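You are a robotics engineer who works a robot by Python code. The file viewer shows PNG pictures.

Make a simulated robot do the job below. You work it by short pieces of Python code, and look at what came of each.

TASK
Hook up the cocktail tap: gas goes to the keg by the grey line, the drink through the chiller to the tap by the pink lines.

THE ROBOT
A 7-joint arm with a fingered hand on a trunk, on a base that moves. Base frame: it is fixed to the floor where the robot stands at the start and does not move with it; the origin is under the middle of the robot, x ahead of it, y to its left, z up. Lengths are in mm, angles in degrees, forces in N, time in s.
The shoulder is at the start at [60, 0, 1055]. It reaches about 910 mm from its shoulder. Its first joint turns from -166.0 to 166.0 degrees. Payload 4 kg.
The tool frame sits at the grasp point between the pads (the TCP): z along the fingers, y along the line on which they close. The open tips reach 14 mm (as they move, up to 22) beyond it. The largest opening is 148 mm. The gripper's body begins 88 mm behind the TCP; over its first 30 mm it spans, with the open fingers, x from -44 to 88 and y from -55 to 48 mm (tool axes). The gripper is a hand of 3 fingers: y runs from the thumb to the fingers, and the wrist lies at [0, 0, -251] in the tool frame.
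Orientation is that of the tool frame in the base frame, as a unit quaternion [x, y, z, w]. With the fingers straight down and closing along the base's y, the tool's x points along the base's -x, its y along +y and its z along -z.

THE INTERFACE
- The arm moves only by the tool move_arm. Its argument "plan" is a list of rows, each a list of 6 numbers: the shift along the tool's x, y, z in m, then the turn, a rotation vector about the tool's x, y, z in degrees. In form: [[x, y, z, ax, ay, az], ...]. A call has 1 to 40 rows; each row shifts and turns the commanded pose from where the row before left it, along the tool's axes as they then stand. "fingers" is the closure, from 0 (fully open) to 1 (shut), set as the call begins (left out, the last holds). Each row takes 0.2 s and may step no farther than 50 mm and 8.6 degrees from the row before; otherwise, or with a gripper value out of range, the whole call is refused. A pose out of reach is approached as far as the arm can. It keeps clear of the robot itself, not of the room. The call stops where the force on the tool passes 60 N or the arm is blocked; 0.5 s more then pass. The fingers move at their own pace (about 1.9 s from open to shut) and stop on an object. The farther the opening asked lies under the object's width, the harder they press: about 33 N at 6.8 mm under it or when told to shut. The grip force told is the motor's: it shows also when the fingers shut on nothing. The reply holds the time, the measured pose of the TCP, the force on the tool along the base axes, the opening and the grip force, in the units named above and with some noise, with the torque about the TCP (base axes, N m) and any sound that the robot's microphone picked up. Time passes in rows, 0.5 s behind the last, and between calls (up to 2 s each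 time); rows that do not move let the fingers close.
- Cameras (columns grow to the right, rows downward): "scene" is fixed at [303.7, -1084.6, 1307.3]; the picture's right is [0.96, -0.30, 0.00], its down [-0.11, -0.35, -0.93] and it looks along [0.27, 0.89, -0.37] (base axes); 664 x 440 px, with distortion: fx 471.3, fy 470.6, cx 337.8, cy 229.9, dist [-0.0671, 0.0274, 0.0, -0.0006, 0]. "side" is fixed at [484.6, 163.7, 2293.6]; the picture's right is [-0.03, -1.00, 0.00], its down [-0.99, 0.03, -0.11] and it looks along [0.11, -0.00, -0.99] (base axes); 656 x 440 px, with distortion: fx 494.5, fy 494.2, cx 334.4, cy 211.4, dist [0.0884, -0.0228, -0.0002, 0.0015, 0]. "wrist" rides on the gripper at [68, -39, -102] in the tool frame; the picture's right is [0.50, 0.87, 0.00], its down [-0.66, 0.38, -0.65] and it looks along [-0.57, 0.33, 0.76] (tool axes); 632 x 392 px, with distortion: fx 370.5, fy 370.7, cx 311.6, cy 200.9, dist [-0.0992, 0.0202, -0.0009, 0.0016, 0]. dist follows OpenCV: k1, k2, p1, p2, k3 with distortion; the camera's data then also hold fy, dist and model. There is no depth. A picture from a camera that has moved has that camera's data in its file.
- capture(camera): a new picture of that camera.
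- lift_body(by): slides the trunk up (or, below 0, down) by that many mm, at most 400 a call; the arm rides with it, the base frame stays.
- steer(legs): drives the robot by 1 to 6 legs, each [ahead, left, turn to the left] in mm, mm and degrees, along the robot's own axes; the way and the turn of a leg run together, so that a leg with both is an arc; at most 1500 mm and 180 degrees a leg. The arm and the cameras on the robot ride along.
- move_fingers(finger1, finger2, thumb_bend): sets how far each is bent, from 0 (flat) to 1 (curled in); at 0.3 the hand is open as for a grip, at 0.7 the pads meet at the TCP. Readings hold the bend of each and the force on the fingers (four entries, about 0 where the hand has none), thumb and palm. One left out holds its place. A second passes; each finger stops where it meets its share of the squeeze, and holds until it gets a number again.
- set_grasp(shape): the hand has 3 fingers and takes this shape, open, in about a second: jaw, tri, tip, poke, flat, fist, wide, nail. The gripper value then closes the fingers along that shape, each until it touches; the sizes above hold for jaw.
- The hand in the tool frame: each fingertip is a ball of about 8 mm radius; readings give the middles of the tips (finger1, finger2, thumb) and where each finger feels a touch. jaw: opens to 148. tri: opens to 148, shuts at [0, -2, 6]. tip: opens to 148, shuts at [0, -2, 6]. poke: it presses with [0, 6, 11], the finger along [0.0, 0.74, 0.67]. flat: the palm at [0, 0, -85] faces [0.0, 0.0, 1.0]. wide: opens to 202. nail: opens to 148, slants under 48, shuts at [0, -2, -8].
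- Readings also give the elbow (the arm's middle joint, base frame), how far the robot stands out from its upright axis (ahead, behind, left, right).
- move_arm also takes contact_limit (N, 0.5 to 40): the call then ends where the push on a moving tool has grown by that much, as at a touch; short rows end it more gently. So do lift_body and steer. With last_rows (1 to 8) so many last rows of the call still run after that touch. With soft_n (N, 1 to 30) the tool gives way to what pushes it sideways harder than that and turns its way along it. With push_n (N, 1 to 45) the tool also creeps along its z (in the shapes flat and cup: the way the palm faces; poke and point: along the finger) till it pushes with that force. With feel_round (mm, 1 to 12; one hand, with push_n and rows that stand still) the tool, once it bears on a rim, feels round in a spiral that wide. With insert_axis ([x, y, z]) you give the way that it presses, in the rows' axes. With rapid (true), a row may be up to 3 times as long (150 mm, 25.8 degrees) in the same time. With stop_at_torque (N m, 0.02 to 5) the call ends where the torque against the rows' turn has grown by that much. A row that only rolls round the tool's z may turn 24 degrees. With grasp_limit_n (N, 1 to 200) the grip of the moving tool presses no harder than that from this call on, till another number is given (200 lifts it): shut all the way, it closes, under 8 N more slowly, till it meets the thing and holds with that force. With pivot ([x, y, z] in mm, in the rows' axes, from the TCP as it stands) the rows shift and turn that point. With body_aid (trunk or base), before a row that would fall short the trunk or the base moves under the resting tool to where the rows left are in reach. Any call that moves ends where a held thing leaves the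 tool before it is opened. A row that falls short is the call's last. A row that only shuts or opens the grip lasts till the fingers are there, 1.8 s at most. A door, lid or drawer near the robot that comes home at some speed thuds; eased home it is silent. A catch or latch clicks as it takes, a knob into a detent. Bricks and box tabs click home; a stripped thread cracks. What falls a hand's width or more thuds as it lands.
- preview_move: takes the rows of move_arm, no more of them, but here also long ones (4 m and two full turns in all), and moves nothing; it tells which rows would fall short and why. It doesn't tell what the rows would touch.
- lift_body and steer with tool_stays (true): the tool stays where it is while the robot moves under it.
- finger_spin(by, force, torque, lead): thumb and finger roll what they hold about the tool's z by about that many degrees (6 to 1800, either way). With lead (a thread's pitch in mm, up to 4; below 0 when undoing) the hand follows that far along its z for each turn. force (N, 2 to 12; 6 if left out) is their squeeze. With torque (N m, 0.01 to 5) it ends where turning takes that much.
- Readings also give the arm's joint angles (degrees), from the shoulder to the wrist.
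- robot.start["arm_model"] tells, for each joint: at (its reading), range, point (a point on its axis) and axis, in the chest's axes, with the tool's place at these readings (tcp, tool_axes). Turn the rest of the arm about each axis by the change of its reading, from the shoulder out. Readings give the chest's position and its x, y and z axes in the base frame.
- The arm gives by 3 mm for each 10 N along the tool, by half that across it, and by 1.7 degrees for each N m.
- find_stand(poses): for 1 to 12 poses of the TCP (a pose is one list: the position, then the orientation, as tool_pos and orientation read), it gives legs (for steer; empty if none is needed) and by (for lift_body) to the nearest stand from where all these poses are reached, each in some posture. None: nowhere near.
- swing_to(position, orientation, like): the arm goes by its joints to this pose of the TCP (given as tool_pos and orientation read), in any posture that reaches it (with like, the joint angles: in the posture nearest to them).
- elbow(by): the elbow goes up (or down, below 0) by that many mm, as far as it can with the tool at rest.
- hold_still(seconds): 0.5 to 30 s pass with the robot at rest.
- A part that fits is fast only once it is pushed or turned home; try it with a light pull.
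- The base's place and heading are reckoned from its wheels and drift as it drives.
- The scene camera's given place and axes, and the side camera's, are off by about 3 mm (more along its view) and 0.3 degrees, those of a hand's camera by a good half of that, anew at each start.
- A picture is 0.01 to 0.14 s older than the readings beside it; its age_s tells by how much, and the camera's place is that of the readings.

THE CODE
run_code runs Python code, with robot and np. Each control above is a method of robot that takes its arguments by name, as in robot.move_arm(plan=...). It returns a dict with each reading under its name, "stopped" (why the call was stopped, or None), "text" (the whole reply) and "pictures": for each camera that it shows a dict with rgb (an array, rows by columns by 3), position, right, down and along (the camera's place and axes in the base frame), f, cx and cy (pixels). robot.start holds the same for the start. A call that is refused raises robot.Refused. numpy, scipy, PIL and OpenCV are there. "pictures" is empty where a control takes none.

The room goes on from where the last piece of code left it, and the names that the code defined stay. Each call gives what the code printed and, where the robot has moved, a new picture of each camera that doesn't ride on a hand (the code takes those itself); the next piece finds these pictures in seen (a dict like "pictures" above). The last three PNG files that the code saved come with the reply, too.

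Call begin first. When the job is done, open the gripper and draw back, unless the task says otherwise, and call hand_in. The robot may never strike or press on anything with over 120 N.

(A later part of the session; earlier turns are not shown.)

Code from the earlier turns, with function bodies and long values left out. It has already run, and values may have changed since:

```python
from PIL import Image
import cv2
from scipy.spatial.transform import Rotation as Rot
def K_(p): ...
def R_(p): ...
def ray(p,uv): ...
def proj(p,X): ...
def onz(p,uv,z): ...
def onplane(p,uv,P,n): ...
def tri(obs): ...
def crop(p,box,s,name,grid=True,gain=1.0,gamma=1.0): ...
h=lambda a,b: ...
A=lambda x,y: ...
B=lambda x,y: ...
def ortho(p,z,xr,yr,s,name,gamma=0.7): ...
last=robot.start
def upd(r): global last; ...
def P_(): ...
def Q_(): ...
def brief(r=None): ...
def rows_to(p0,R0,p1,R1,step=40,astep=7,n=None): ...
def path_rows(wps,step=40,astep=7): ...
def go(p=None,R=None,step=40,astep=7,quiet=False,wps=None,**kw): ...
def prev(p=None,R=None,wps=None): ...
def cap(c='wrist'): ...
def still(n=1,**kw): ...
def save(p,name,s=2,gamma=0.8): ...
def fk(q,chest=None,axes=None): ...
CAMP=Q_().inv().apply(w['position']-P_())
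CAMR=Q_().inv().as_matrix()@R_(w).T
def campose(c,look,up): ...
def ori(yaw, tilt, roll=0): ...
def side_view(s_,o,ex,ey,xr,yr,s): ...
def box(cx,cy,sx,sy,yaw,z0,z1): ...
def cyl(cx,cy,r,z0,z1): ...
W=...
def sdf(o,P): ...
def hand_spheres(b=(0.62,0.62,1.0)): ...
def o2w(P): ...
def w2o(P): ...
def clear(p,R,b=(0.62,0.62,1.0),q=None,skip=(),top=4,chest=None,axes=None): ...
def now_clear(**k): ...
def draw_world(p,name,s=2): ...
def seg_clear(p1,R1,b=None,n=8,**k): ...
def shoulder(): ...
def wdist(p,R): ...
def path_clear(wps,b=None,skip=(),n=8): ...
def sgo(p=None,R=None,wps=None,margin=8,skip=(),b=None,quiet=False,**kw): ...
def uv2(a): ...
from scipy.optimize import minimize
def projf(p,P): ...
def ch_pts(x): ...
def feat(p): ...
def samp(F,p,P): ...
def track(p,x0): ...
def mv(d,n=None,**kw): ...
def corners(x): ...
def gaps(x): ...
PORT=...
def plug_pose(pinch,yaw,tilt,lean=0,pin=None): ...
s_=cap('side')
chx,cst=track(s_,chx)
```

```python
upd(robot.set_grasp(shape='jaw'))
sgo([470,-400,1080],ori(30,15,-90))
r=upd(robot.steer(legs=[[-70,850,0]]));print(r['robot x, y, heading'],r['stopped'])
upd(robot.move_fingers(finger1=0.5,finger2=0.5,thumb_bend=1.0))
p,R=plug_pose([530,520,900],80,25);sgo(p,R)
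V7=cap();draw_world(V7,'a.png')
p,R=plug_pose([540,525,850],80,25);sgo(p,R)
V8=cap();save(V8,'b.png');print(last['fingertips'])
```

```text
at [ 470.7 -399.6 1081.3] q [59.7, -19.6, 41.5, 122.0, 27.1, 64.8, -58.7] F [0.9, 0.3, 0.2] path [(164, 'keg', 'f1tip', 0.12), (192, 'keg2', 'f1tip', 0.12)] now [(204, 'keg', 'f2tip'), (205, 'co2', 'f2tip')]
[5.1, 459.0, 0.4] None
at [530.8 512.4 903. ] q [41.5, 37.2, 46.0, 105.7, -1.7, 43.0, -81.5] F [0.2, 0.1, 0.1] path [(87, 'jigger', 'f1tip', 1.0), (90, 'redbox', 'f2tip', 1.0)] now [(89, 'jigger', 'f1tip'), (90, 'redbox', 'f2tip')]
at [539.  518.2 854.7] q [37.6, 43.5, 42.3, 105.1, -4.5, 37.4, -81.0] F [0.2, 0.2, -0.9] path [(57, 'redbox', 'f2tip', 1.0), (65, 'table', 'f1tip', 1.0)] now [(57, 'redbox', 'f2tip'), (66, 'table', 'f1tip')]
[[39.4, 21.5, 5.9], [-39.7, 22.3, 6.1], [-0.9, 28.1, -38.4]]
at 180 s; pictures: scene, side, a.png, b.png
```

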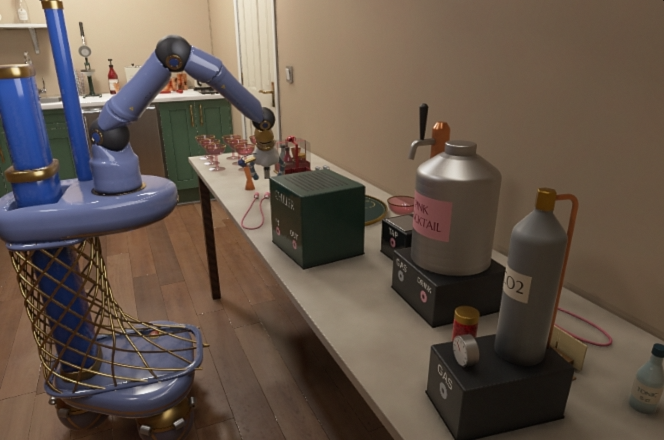

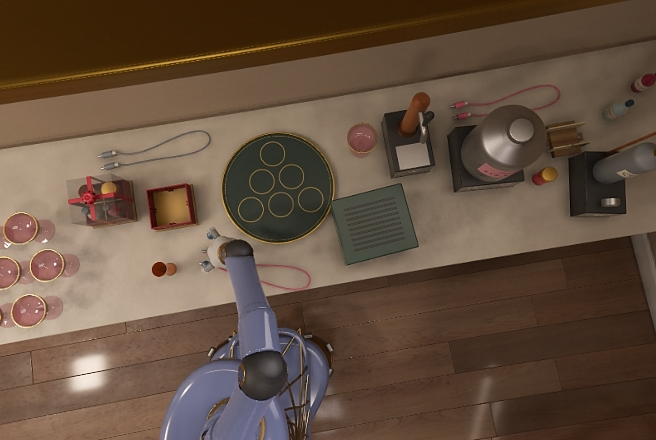

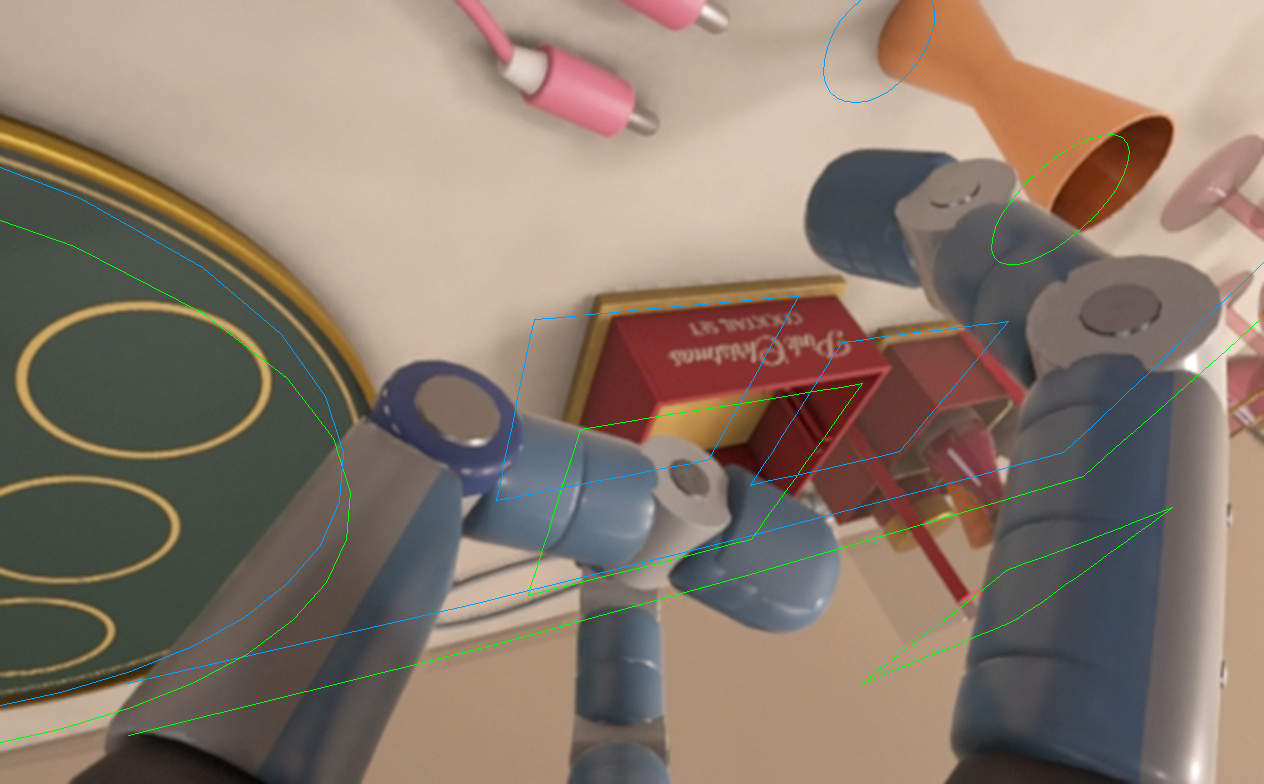

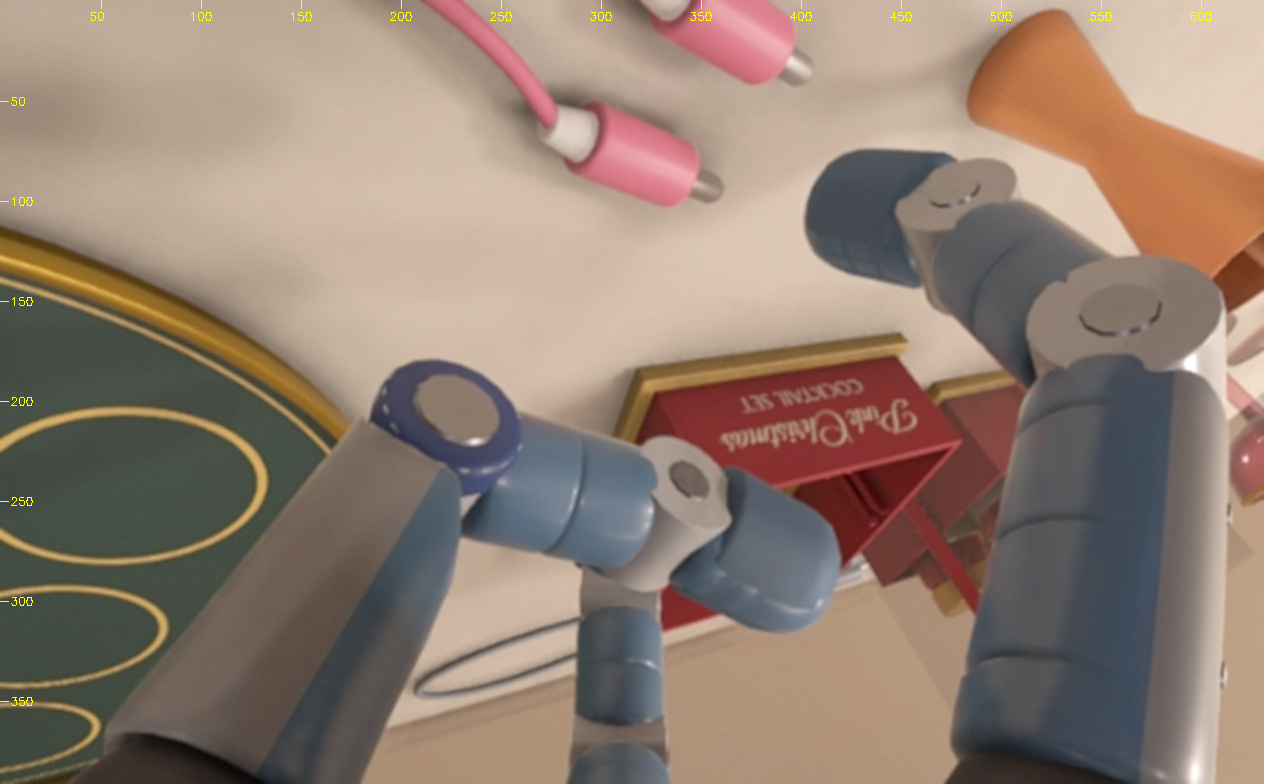

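```python
print('tip',tri([(V7,h(652,122)),(V8,h(714,187))]),'rear',tri([(V7,h(508,60)),(V8,h(549,123))]))
DIM=dict(L=30.,R=9.,pl=14.,pr=3.2,sl=10.,sr=5.)
ANG=np.linspace(0,2*np.pi,28,endpoint=False)
def circ(c,a,r):
    u=np.cross(a,[0.01,0.02,1]);u/=np.linalg.norm(u);v=np.cross(a,u);return c+r*(np.outer(np.cos(ANG),u)+np.outer(np.sin(ANG),v))
def axis(yaw,pitch): return np.array([np.cos(np.radians(pitch))*np.cos(np.radians(yaw)),np.cos(np.radians(pitch))*np.sin(np.radians(yaw)),np.sin(np.radians(pitch))])
def parts(c,a,D=None):
    D=D or DIM;f=c+a*D['L']/2;b=c-a*D['L']/2
    return dict(body=np.vstack([circ(f-a*0.7,a,D['R']),circ(f,a,D['R']-.7),circ(b+a*0.7,a,D['R']),circ(b,a,D['R']-.7)]),
      pin=np.vstack([circ(f,a,D['pr']),circ(f+a*(D['pl']-1),a,D['pr']),circ(f+a*D['pl'],a,D['pr']-1)]),
      relief=np.vstack([circ(b,a,D['sr']+.5),circ(b-a*D['sl'],a,D['sr']-1)]))
def colmask(p,col):
    im=p['rgb'].astype(float);s=im.sum(2)+20
    if col=='pink': f=(im[...,0]+im[...,2]*0.9-1.9*im[...,1])/s;lo,hi=0.04,0.10
    else: f=(im[...,2]-im[...,0])/s;lo,hi=-0.045,-0.005
    return np.clip((f-lo)/(hi-lo),0,1)
def hull(p,P): return cv2.convexHull(projf(p,P).astype(np.float32))[:,0]
def render(p,c,a,roi,D=None,ss=4):
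    x0,y0,x1,y1=roi;im=np.zeros(((y1-y0)*ss,(x1-x0)*ss),np.uint8);pa=parts(c,a,D)
    def fill(P,v): cv2.fillConvexPoly(im,np.round((((hull(p,P)-[x0,y0])+.5)*ss-.5)*16).astype(np.int32),v,cv2.LINE_8,4)
    fill(pa['body'],255)
    fill(pa['relief' if (p['position']-c)@a<0 else 'pin'],0)
    return cv2.resize(im,(x1-x0,y1-y0),interpolation=cv2.INTER_AREA)/255.
def roi_of(p,c,a,m=14):
    uv=projf(p,np.vstack(list(parts(c,a).values())));H,Wd=p['rgb'].shape[:2]
    return [max(0,int(uv[:,0].min())-m),max(0,int(uv[:,1].min())-m),min(Wd,int(uv[:,0].max())+m),min(H,int(uv[:,1].max())+m)]
def fit(views,col,x0,free,steps,dims=False):
    x0=np.array(x0,float);M=[colmask(p,col) for p in views]
    for it in range(2):
        rois=[roi_of(p,x0[:3],axis(*x0[3:5]),25 if it==0 else 8) for p in views]
        def cost(y):
            x=x0.copy();x[free]=y;D=dict(DIM)
            if dims: D['L'],D['R']=x[5],x[6]
            return sum(((render(p,x[:3],axis(*x[3:5]),r,D)-m[r[1]:r[3],r[0]:r[2]])**2).sum() for p,m,r in zip(views,M,rois))
        y=x0[free];res=minimize(cost,y,method='Nelder-Mead',options=dict(initial_simplex=y+np.vstack([0*y,np.diag(np.array(steps,float)/(1+2*it))]),xatol=0.03,fatol=0.05,maxfev=900))
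        x0[free]=res.x
    return x0,round(res.fun,1)
def show_plug(p,c,a,s=6,m=30,D=None,extra=None):
    r=roi_of(p,c,a,m);im=crop(p,r,s,None,gamma=0.9)
    for k,P in parts(c,a,D).items():
        cv2.polylines(im,[np.round(((hull(p,P)-r[:2])+.5)*s).astype(np.int32)],True,(0,255,0),1)
    for P in (extra or []):
        cv2.polylines(im,[np.round(((projf(p,np.atleast_2d(P))-r[:2])+.5)*s).astype(np.int32)],True,(0,255,255),1)
    return im
def tile(ims,name):
    H=max(i.shape[0] for i in ims);Image.fromarray(np.hstack([np.pad(i,((0,H-i.shape[0]),(0,4),(0,0))) for i in ims])).save(name)
c0=onz(V8,h(632,155),793)
x,cst=fit([V7,V8],'pink',[*c0,80,0,30,9],[0,1,2,3,5,6],[2,2,2,4,2,1],dims=True);print(x,cst)
D=dict(DIM,L=x[5],R=x[6])
tile([show_plug(p,x[:3],axis(*x[3:5]),5,D=D) for p in (V7,V8)],'a.png')
Image.fromarray((colmask(V8,'pink')*255).astype(np.uint8)).save('b.png')
```

```text
tip (array([546.8, 582.3, 782.8]), [0.6, 0.6]) rear (array([536. , 528.7, 781.8]), [0.6, 0.6])
[536.2 546.8 792.3  77.7   0.   29.7   9. ] 739.2
at 180 s; pictures: a.png, b.png
```

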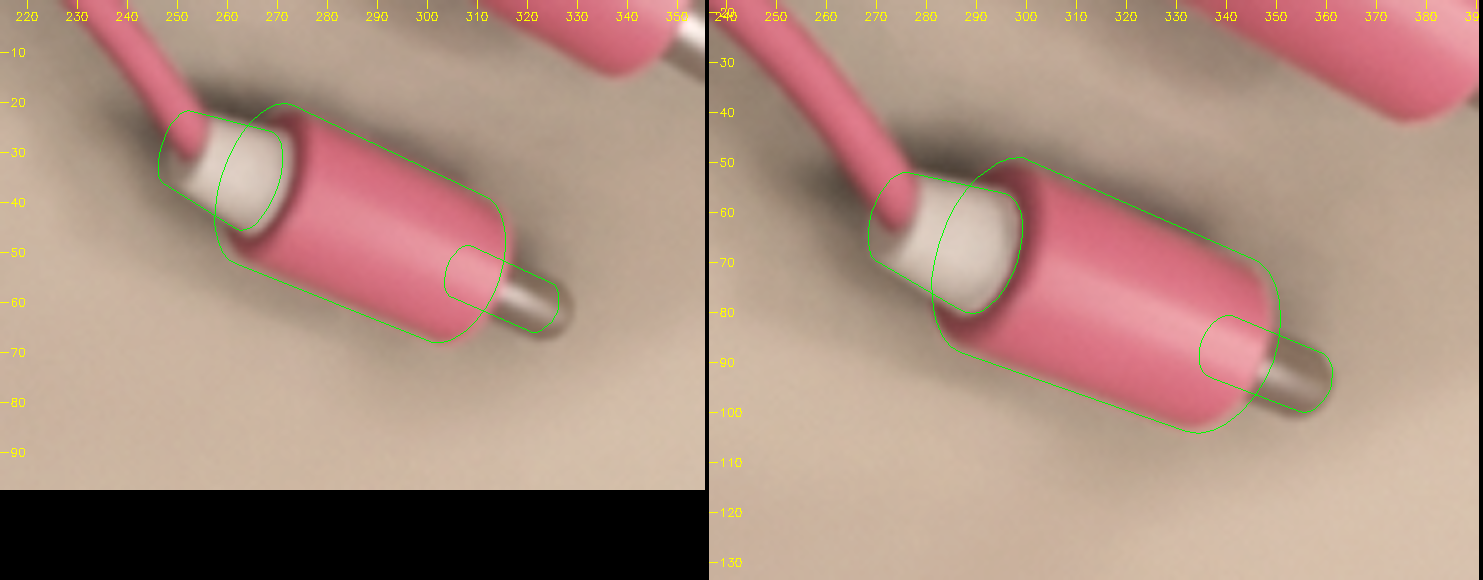

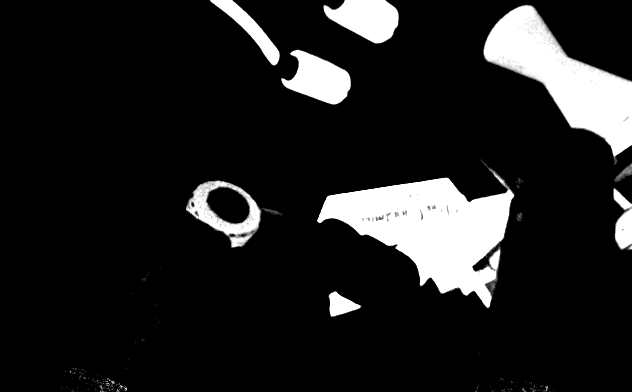

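```python
def colmask(p,col):
    im=p['rgb'].astype(float);s=im.sum(2)+20
    if col=='pink': f=(im[...,0]+im[...,2]*0.9-1.9*im[...,1])/s;lo,hi=0.06,0.19
    else: f=(im[...,2]-im[...,0])/s;lo,hi=-0.045,-0.005
    return np.clip((f-lo)/(hi-lo),0,1)
im=V8['rgb'].astype(float);f=(im[...,0]+im[...,2]*0.9-1.9*im[...,1])/(im.sum(2)+20);print(np.round(f[50:110:2,320],2).tolist())
p,R=plug_pose([560,570,850],80,0);sgo(p,R);V9=cap()
p,R=plug_pose([520,530,850],30,15);sgo(p,R);V10=cap()
x,cst=fit([V7,V8,V9,V10],'pink',x,[0,1,2,3,5,6],[2,2,2,4,2,1],dims=True);print(x,cst)
D=dict(DIM,L=x[5],R=x[6])
tile([show_plug(p,x[:3],axis(*x[3:5]),4,20,D=D) for p in (V8,V9,V10)],'a.png')
upd(robot.move_fingers(finger1=0.6,finger2=0.6,thumb_bend=1.0))
p,R=plug_pose([470,545,815],78,25);sgo(wps=[(p+[0,0,30],R),(p,R)])
def tips(): return P_()+Q_().apply(np.array(last['fingertips']))
r=go(P_()+[0,0,-30],None,step=1.5,contact_limit=3);print(tips())
for i in range(3):
    r=upd(robot.hold_still(seconds=0.6));print(r['mean force'],P_(),tips()[:2,2],r.get('touch'));mv([0,0,0.8],1)
mv([0,0,30]);
```

```text
[0.02, 0.02, 0.03, 0.03, 0.08, 0.19, 0.26, 0.27, 0.27, 0.27, 0.26, 0.24, 0.21, 0.17, 0.17, 0.17, 0.18, 0.21, 0.24, 0.25, 0.27, 0.27, 0.28, 0.27, 0.2, 0.07, 0.01, 0.01, 0.01, 0.01]
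at [558.4 564.4 854.5] q [4.6, 41.3, 23.5, 92.7, -20.1, 50.4, -52.7] F [0.5, 0.2, 0.2] path [(24, 'redbox', 'f2tip', 1.0), (25, 'jigger', 'f1', 1.0)] now [(24, 'redbox', 'f2tip'), (25, 'jigger', 'f1')]
at [515.3 526.4 856.3] q [9.1, 27.0, 16.6, 118.7, -3.7, 21.8, -21.5] F [0.1, 0.2, -0.7] path [(26, 'jigger', 'f1', 0.12), (30, 'redbox', 'f2tip', 0.12)] now [(47, 'jigger', 'f1'), (64, 'table', 'f1tip')]
[538.4 549.1 787.9  77.3   0.   30.2   8.8] 1107.2
at [470.  537.4 817. ] q [42.0, 42.6, 45.8, 122.1, -10.4, 22.6, -74.2] F [0.0, 0.2, -0.2] path [(26, 'table', 'f1tip', 2.0), (57, 'jigger', 'f1', 0.12)] now [(25, 'table', 'f1tip'), (78, 'jigger', 'f2tip')]
{'stopped': "stopped in row 10: the force on the tool changed by as much as was asked; the commanded pose now lies on the row's line, as far along as the tool got", 'tool_pos': [468.1, 539.7, 807.5], 'orientation': [0.099, 0.971, 0.217, 0.024], 'force': [-0.7, -0.4, 2.4], 'ft_torque': [0.04, -0.07, 0.02], 'opening': 37.2, 'gripper_force': 1.8, 'joint angles': [41.0, 43.7, 44.6, 122.2, -11.1, 21.0, -74.1]}
    ['touch: [-, [-25.4, 8.3, 15.4], -]', "joints allow a turn about the tool's z of: [310.0, -150.0]", "stopped in row 10: the force on the tool changed by as much as was asked; the commanded pose now lies on the row's line, as far along as the tool got"]
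[[448.3 559.2 808.7]
 [494.2 549.2 807.7]
 [470.7 548.4 854.2]]
[-0.08, -0.36, 0.75] [469.1 539.8 806.6] [807.8 807.6] None
[0.0, 0.23, -0.1] [468.6 539.4 807. ] [808.2 807.1] None
[0.19, 0.16, -0.1] [469.4 539.5 807.4] [808.6 807.5] None
at 195 s; pictures: scene, side, a.png
```

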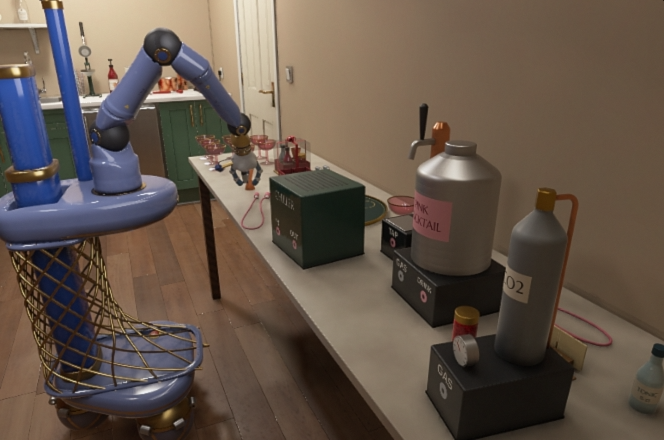

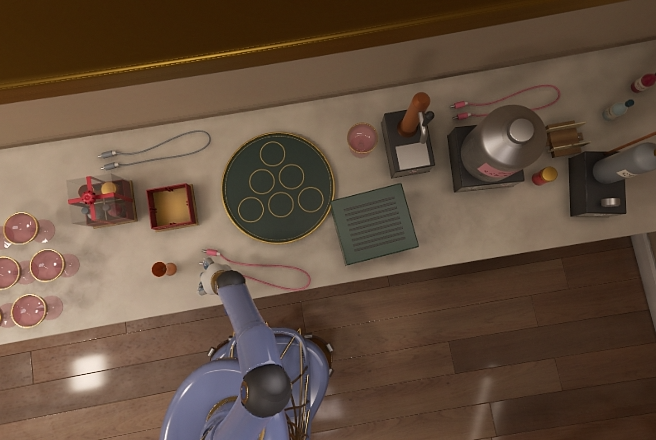

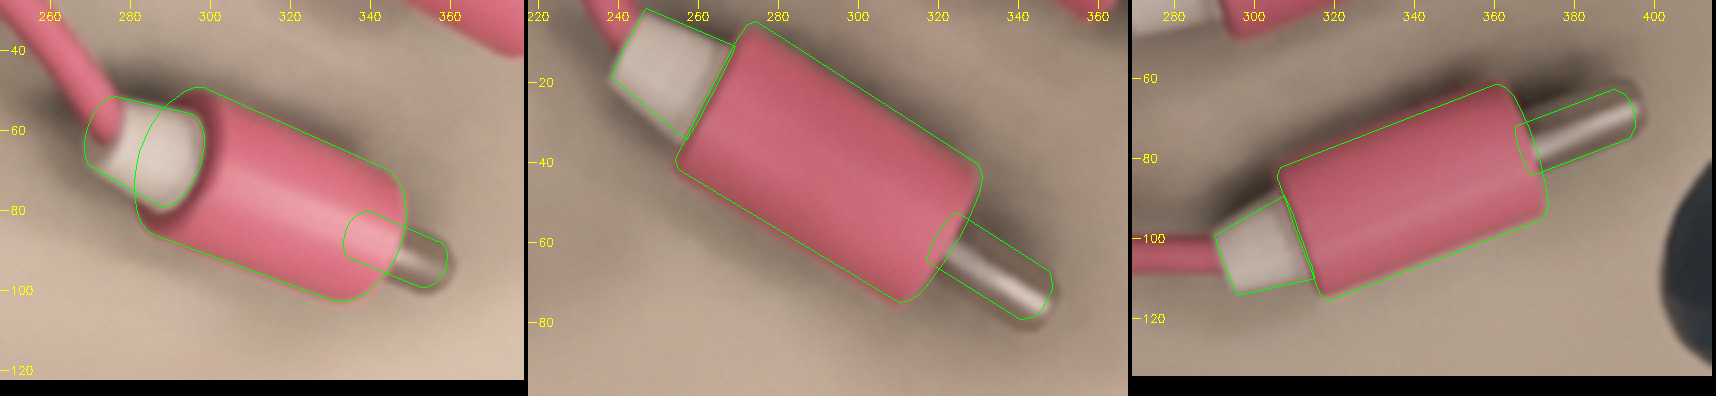

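```python
p,R=plug_pose([445,560,815],78,25);sgo(wps=[(p+[0,0,20],R),(p,R)])
r=go(P_()+[0,0,-35],None,step=1.5,contact_limit=4);print(tips())
for i in range(4):
    r=upd(robot.hold_still(seconds=0.6));print(r['mean force'],P_(),tips()[:2,2],r.get('touch'));mv([0,0,0.7],1)
mv([0,0,40]);
V=cap();save(V,'a.png')
```

```text
at [443.8 553.7 818.1] q [41.9, 40.0, 46.8, 127.8, -9.7, 18.6, -72.6] F [-1.2, -0.6, -0.5] path [(26, 'table', 'f1tip', 2.0), (68, 'jigger', 'f2tip', 1.0)] now [(26, 'table', 'f1tip'), (67, 'jigger', 'f2tip')]
{'stopped': "stopped in row 22: the force on the tool changed by as much as was asked; the commanded pose now lies on the row's line, as far along as the tool got", 'tool_pos': [442.9, 552.2, 791.3], 'orientation': [0.101, 0.971, 0.217, 0.023], 'force': [0.0, 0.4, 1.8], 'ft_torque': [0.02, 0.02, 0.0], 'opening': 37.1, 'gripper_force': 0.6, 'joint angles': [38.8, 43.8, 42.7, 127.2, -11.7, 14.9, -72.6]}
    ['touch: [[24.6, 9.3, 15.3], [-24.9, 9.3, 14.4], -]', "joints allow a turn about the tool's z of: [320.0, -150.0]", "stopped in row 22: the force on the tool changed by as much as was asked; the commanded pose now lies on the row's line, as far along as the tool got"]
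[[423.1 571.3 791.3]
 [467.8 561.7 791.4]
 [445.6 560.9 838. ]]
[0.09, 0.63, 1.34] [442.8 552.2 791.5] [791.5 791.5] [[23.5, 9.4, 15.6], None, None]
[0.15, -0.49, 0.11] [443.  552.3 788.8] [788.6 789.5] [[25.2, 9.9, 15.9], None, None]
[-0.31, -0.07, -0.15] [442.7 552.5 790.9] [790.7 791.6] None
[0.0, -0.1, 0.14] [442.7 552.7 791.3] [791.1 792. ] None
at 207 s; pictures: scene, side, a.png
```

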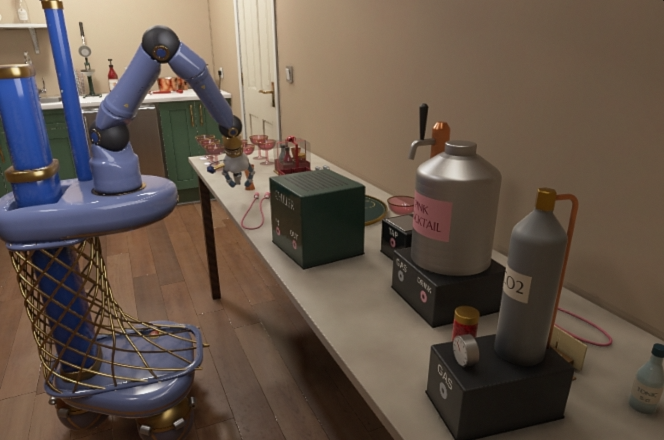

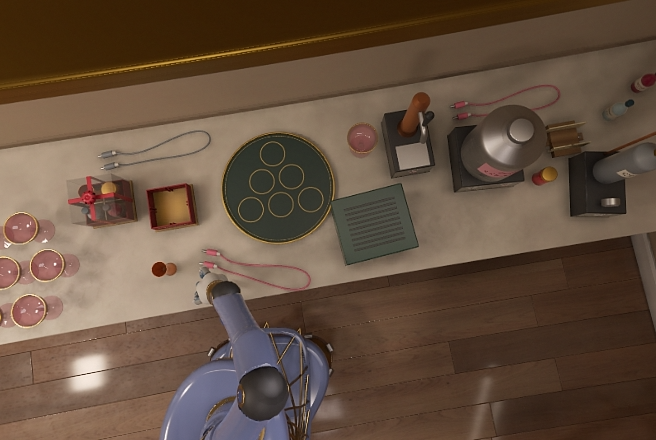

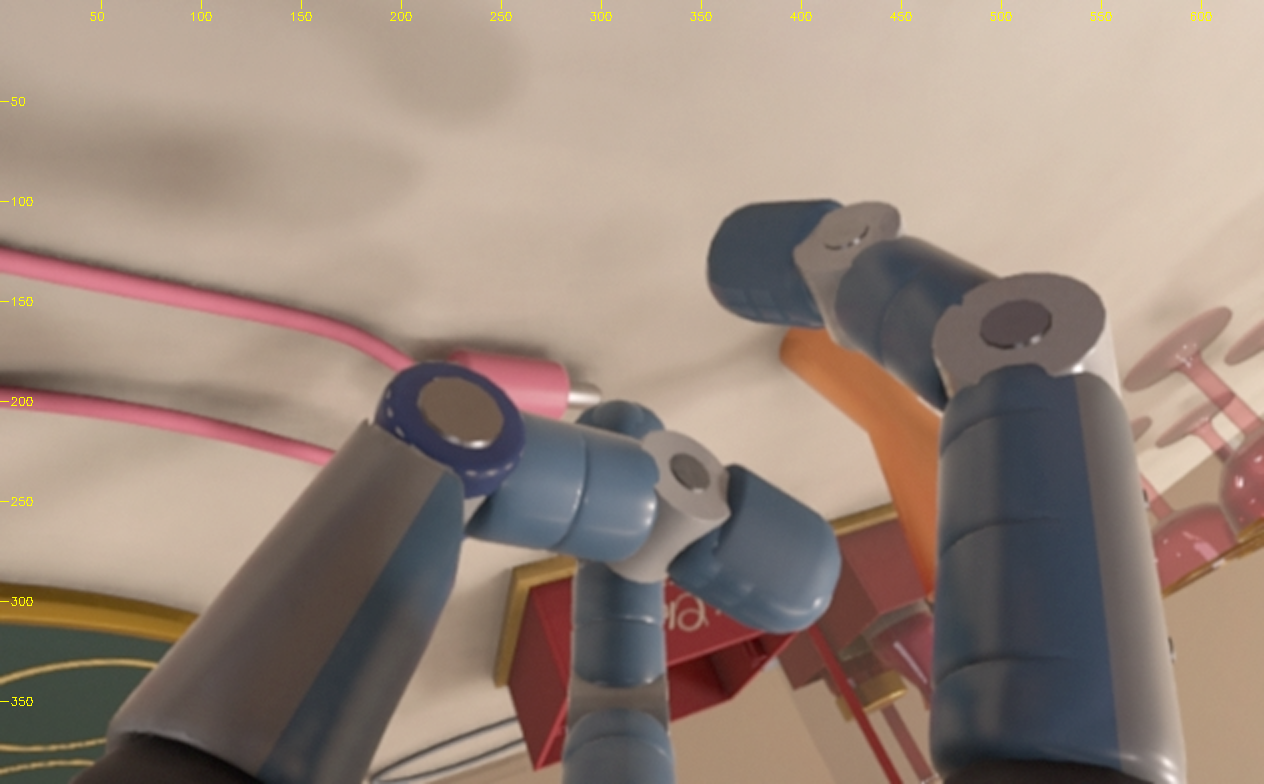

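```python
ZT=781.;DIM.update(L=30.,R=8.8,pl=15.,pr=3.0,sl=9.5)
W['table']=box(752,0,588,2600,7.8,ZT-35,ZT)
def meanpose(n=4):
    ps=[];qs=[]
    for i in range(n):
        r=upd(robot.capture(camera='side')) if False else still(1)
        ps.append(P_());qs.append(Q_())
    return np.mean(ps,0),Rot.concatenate(qs).mean()
upd(robot.move_fingers(finger1=0.615,finger2=0.615,thumb_bend=1.0))
PINC=np.array([0,9.5,6.])
c=x[:3].copy();yaw=x[3]
pinch=c-uv2(yaw)*4;pinch[2]=791
p,R=plug_pose(pinch,yaw,25,pin=PINC)
sgo(wps=[(p+[-30,0,50],R),(p+[0,0,28],R)])
V=cap()
x1,cst=fit([V],'pink',[*c[:2],789.8,yaw,0],[0,1,3],[2,2,4]);print(x1,cst,last['fingertips'])
save(V,'a.png');tile([show_plug(V,x1[:3],axis(*x1[3:5]),6,30)],'b.png')
```

```text
at [535.9 534.2 821.2] q [36.9, 48.2, 43.7, 107.0, -11.6, 31.2, -72.6] F [1.2, -0.5, -0.1] path [(31, 'table', 'f1tip', 2.0), (61, 'redbox', 'f2', 2.0)] now [(32, 'table', 'f2tip'), (60, 'redbox', 'f2')]
[536.9 549.  789.8  77.2   0. ] 392.3 [[21.6, 12.8, 5.9], [-21.3, 11.7, 5.8], [-0.9, 28.1, -38.4]]
at 209 s; pictures: scene, side, a.png, b.png
```

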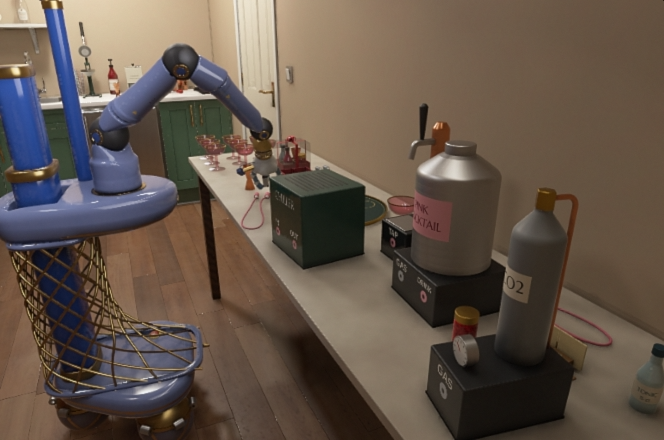

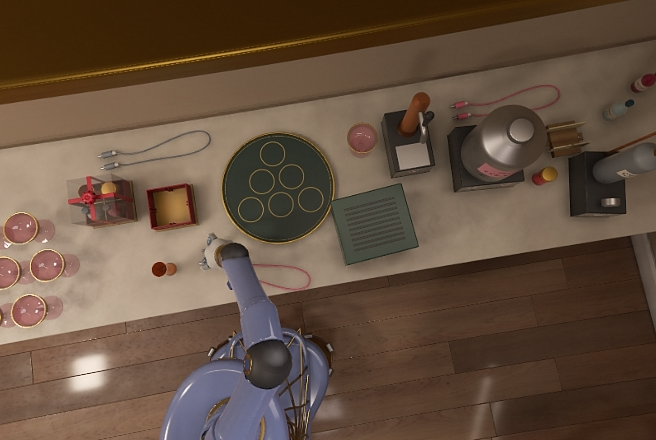

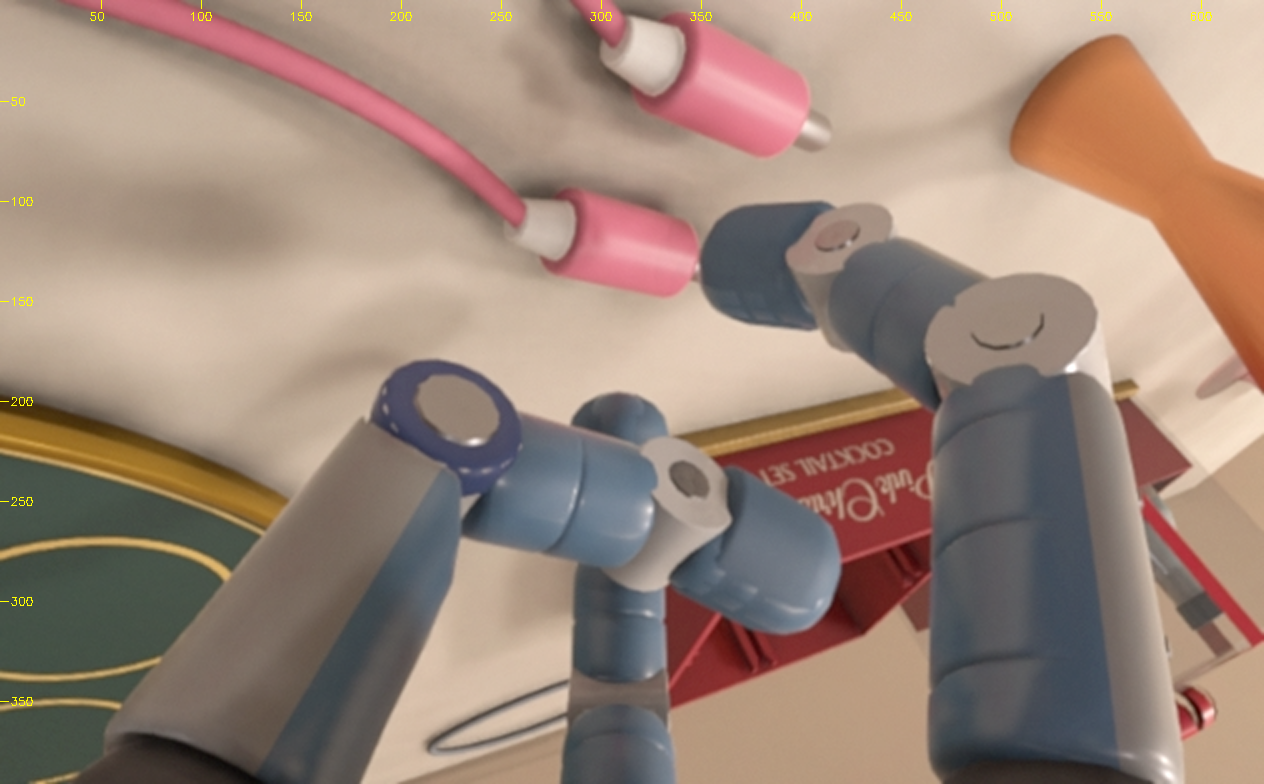

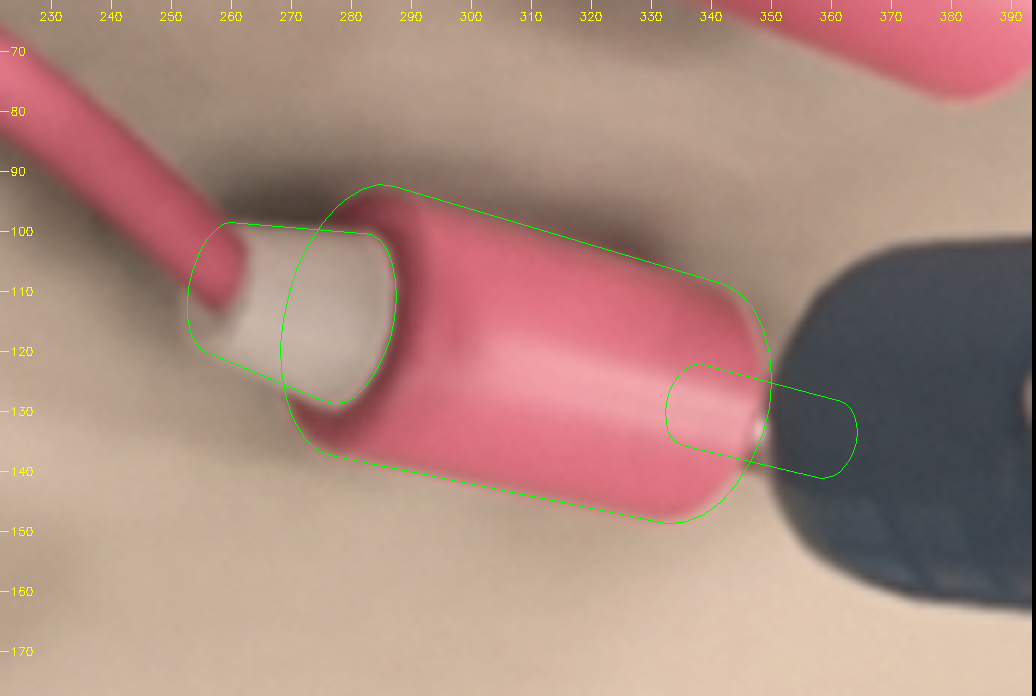

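```python
DIM['R']=8.5
pinch=x1[:3]-uv2(x1[3])*4;pinch[2]=791
p,R=plug_pose(pinch,x1[3],25,pin=PINC)
go(p+[0,0,12],R,step=6,quiet=True)
r=go(p+[0,0,-3],R,step=1.5,contact_limit=4);print(tips()[:2],r.get('touch'))
mv([0,0,0.8],1)
Va=cap()
r=upd(robot.move_fingers(finger1=0.7,finger2=0.7));print(r['text'])
r=still(3);print(r['fingertips'],r['finger forces'],r.get('touch'),r['mean force'],r['gripper_force'])
Vb=cap()
r=mv([0,0,30],6);r=still(3);print(r['fingertips'],r['finger forces'],r.get('touch'),r['mean force'],r['gripper_force'])
Vc=cap()
tile([crop(v,(230,70,450,260),2.5,None) for v in (Va,Vb,Vc)],'a.png')
```

```text
{'stopped': "stopped in row 11: the force on the tool changed by as much as was asked; the commanded pose now lies on the row's line, as far along as the tool got", 'tool_pos': [533.3, 536.0, 790.7], 'orientation': [0.111, 0.97, 0.214, 0.026], 'force': [1.1, 0.2, 1.1], 'ft_torque': [0.03, 0.02, -0.03], 'opening': 36.5, 'gripper_force': 0.4, 'joint angles': [35.1, 50.9, 41.0, 108.1, -13.3, 26.5, -72.3]}
    ['touch: [[23.5, 7.3, 12.4], -, -]', "joints allow a turn about the tool's z of: [310.0, -140.0]", "stopped in row 11: the force on the tool changed by as much as was asked; the commanded pose now lies on the row's line, as far along as the tool got"]
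[[515.  552.8 791.2]
 [557.  543.9 790.4]] [[23.5, 7.3, 12.4], None, None]
clock: 215.7
tool_pos: [532.9, 535.1, 796.2]
orientation: [0.109, 0.969, 0.218, 0.025]
force: [-1.1, -0.5, 14.1]
mean force: [-0.13, 0.65, 8.52]
ft_torque: [0.19, 0.03, -0.02]
opening: 40.2
gripper_force: 12.3
shape: fingers
bend: [0.63, 0.63, 1.0]
finger forces: [14.4, 10.1, 0.1, 0.0, 0.0, 0.1]
fingertips: [[14.8, 6.5, 10.7], [-14.2, 6.7, 11.5], [-0.9, 28.1, -38.4]]
touch: [[12.6, 5.7, 14.3], [-11.5, 6.4, 13.1], -]
joint angles: [36.0, 50.7, 41.9, 107.9, -12.8, 27.6, -72.7]
elbow: [306.9, 313.7, 1249.7]
trunk travel left (down, up): [-490.0, 100.0]
robot x, y, heading: [5.1, 458.9, 0.4]
stands out: [578.0, 305.0, 333.0, 261.0]
chest position: [3.7, 458.3, 1054.9]
chest axes: [[1.0, 0.0045, 0.0008], [-0.0045, 1.0, 0.0], [-0.0008, -0.0001, 1.0]]
[[14.8, 6.5, 10.7], [-14.2, 6.7, 11.5], [-0.9, 28.1, -38.4]] [12.4, 12.9, 0.0, 0.0, 0.0, 0.1] [[12.6, 5.6, 13.9], [-11.7, 5.4, 15.1], None] [-0.24, 0.8, 14.87] 12.1
[[15.5, 1.4, 12.3], [-13.8, 4.9, 10.5], [-0.9, 28.1, -38.4]] [5.8, 5.8, 0.0, 0.0, 0.1, 0.0] [[9.1, 2.6, 13.6], [-8.7, 4.1, 12.3], None] [0.04, -0.09, -0.02] 5.8
at 219 s; pictures: scene, side, a.png
```

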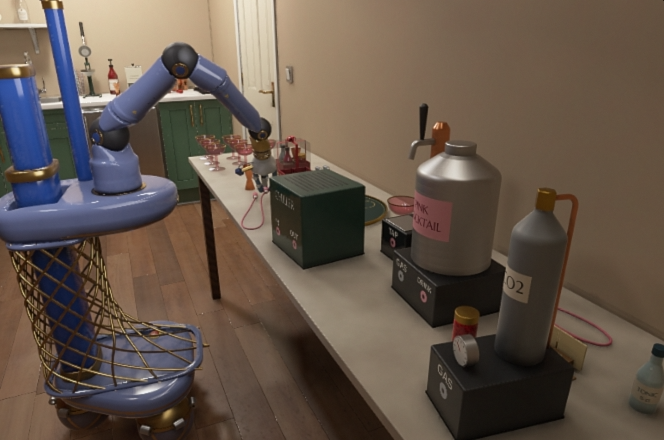

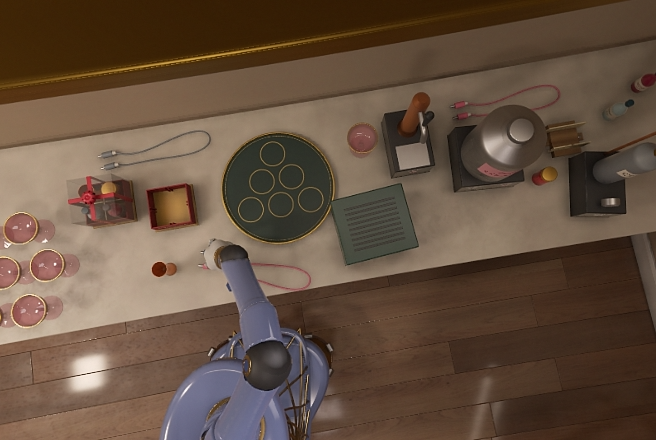

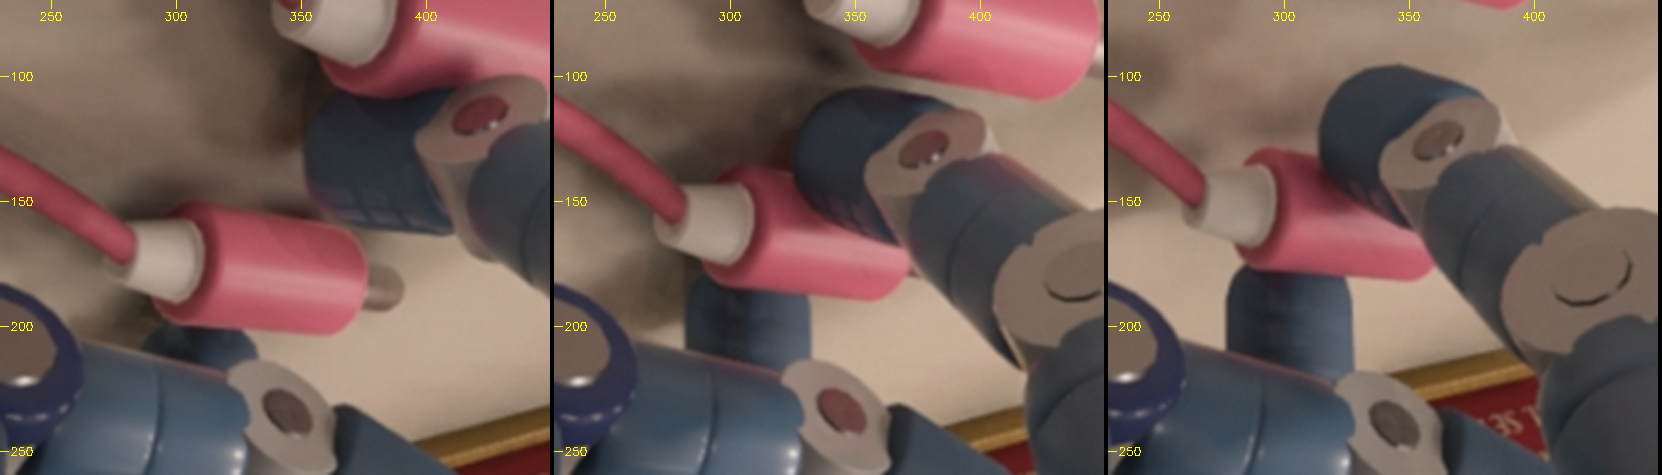

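```python
mv([0,0,-12]);ims=[]
def fstate(r=None):
    r=r or last;print(r['bend'],r['fingertips'][:2],r['finger forces'][:2],r['finger forces'][4],r.get('touch'),r.get('mean force'),r['stopped'])
for b in (0.74,0.8,0.9):
    r=upd(robot.move_fingers(finger1=b,finger2=b));r=still(3);fstate()
    ims.append(crop(cap(),(230,70,450,260),2.5,None))
tile(ims,'a.png')
```

```text
[0.63, 0.65, 1.0] [[16.2, 6.1, 11.0], [-13.3, 5.8, 8.5]] [2.9, 2.9] 0.0 [[10.2, 6.2, 11.2], [-8.3, 6.6, 10.5], None] [-0.04, 0.08, -0.07] None
[0.64, 0.68, 1.0] [[16.4, 4.6, 9.4], [-12.6, 2.8, 7.0]] [7.3, 7.3] 0.0 [[10.6, 3.3, 8.3], [-7.0, 3.1, 8.1], None] [-0.25, 0.23, -0.2] None
[0.65, 0.7, 1.0] [[17.7, 2.9, 7.9], [-11.3, -0.5, 5.2]] [9.3, 9.4] 0.0 [[10.6, 2.4, 8.3], [-5.7, 0.0, 6.5], None] [0.11, 0.3, 0.13] None
at 225 s; pictures: scene, side, a.png
```

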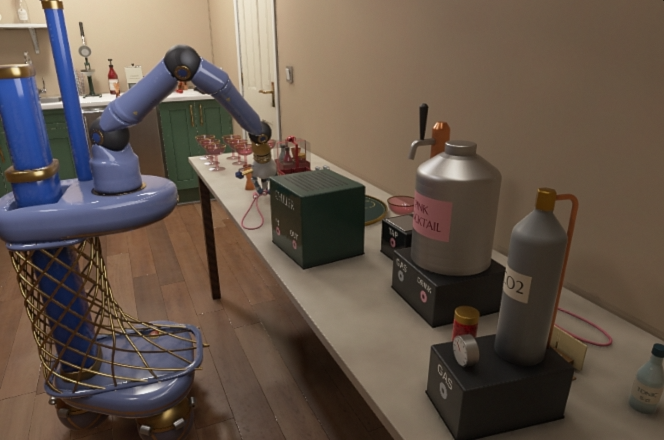

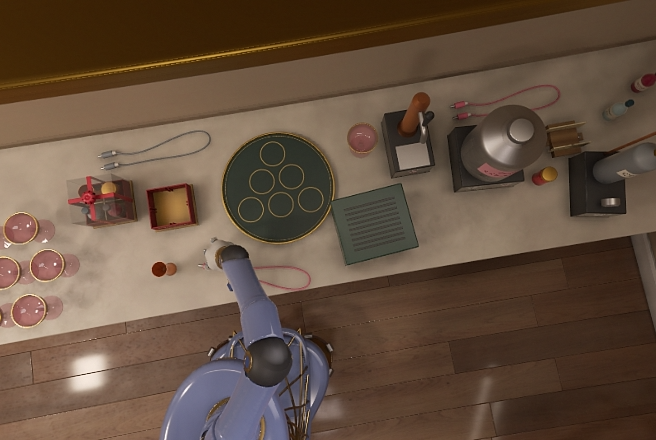

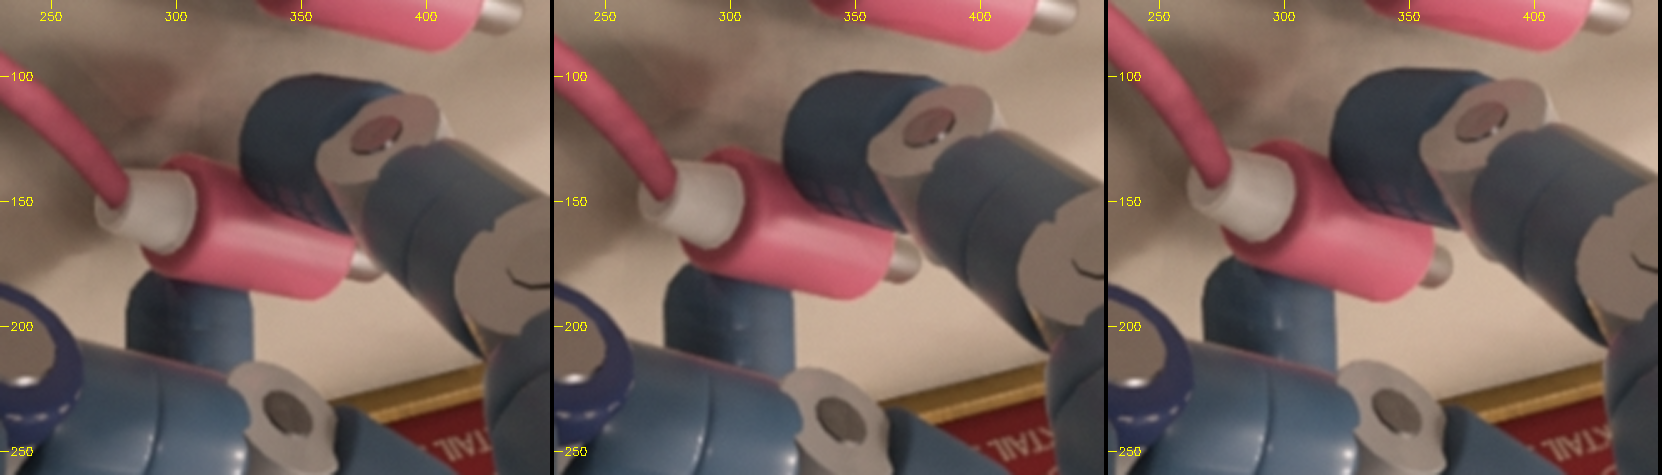

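```python
def toolcam(p): 
    q=dict(p);q['position']=CAMP.copy();q['right'],q['down'],q['along']=CAMR.T;return q
def fingermask(p):
    im=p['rgb'].astype(float);f=(im[...,2]-im[...,0])/(im.sum(2)+20)
    return cv2.dilate((f>0.0).astype(np.uint8),np.ones((3,3),np.uint8))>0
def tdir(a,b):  # a: elevation toward tool z, b: side angle toward tool x
    a,b=np.radians([a,b]);return np.array([np.sin(b),np.cos(b)*np.cos(a),np.cos(b)*np.sin(a)])
def midpt(n=3):
    M=[]
    for i in range(n):
        r=still(1);t=r.get('touch');ft=np.array(r['fingertips'])
        M.append((np.array(t[0])+np.array(t[1]))/2 if t and t[0] is not None and t[1] is not None else ft[:2].mean(0))
    return np.mean(M,0)
def fit_hand(p,col,mid,x0=None,ign=None,wp=15,mask=None):
    q=toolcam(p);m=colmask(p,col) if mask is None else mask;wt=(~fingermask(p) if ign is None else ~ign).astype(float)
    x0=np.array([*(mid+tdir(25,0)*4),25,0.]) if x0 is None else np.array(x0,float)
    for it in range(3):
        r=roi_of(q,x0[:3],tdir(*x0[3:]),20 if it==0 else 8);mm=m[r[1]:r[3],r[0]:r[2]];ww=wt[r[1]:r[3],r[0]:r[2]]
        def cost(x):
            a=tdir(*x[3:]);d=mid-x[:3];d-=a*(d@a)
            return (ww*(render(q,x[:3],a,r)-mm)**2).sum()+wp*(d@d)
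        res=minimize(cost,x0,method='Nelder-Mead',options=dict(initial_simplex=x0+np.vstack([0*x0,np.diag(np.array([2,2,2,6,6.])/(1+it))]),xatol=0.03,fatol=0.05,maxfev=900));x0=res.x
    a=tdir(*x0[3:]);print('in hand',x0,'cost',round(res.fun),'pinch behind front',round(15+(x0[:3]-mid)@a,1),'tip',x0[:3]+a*30)
    return x0
V=cap();mid=midpt();print(mid)
HX=fit_hand(V,'pink',mid)
tile([show_plug(toolcam(V),HX[:3],tdir(*HX[3:]),7,25)],'a.png')
```

```text
[2.6 0.9 7.1]
in hand [  2.6   1.9   6.9  29.8 -13.2] cost 502 pinch behind front 15.7 tip [-4.2 27.2 21.4]
at 226 s; pictures: scene, side, a.png
```

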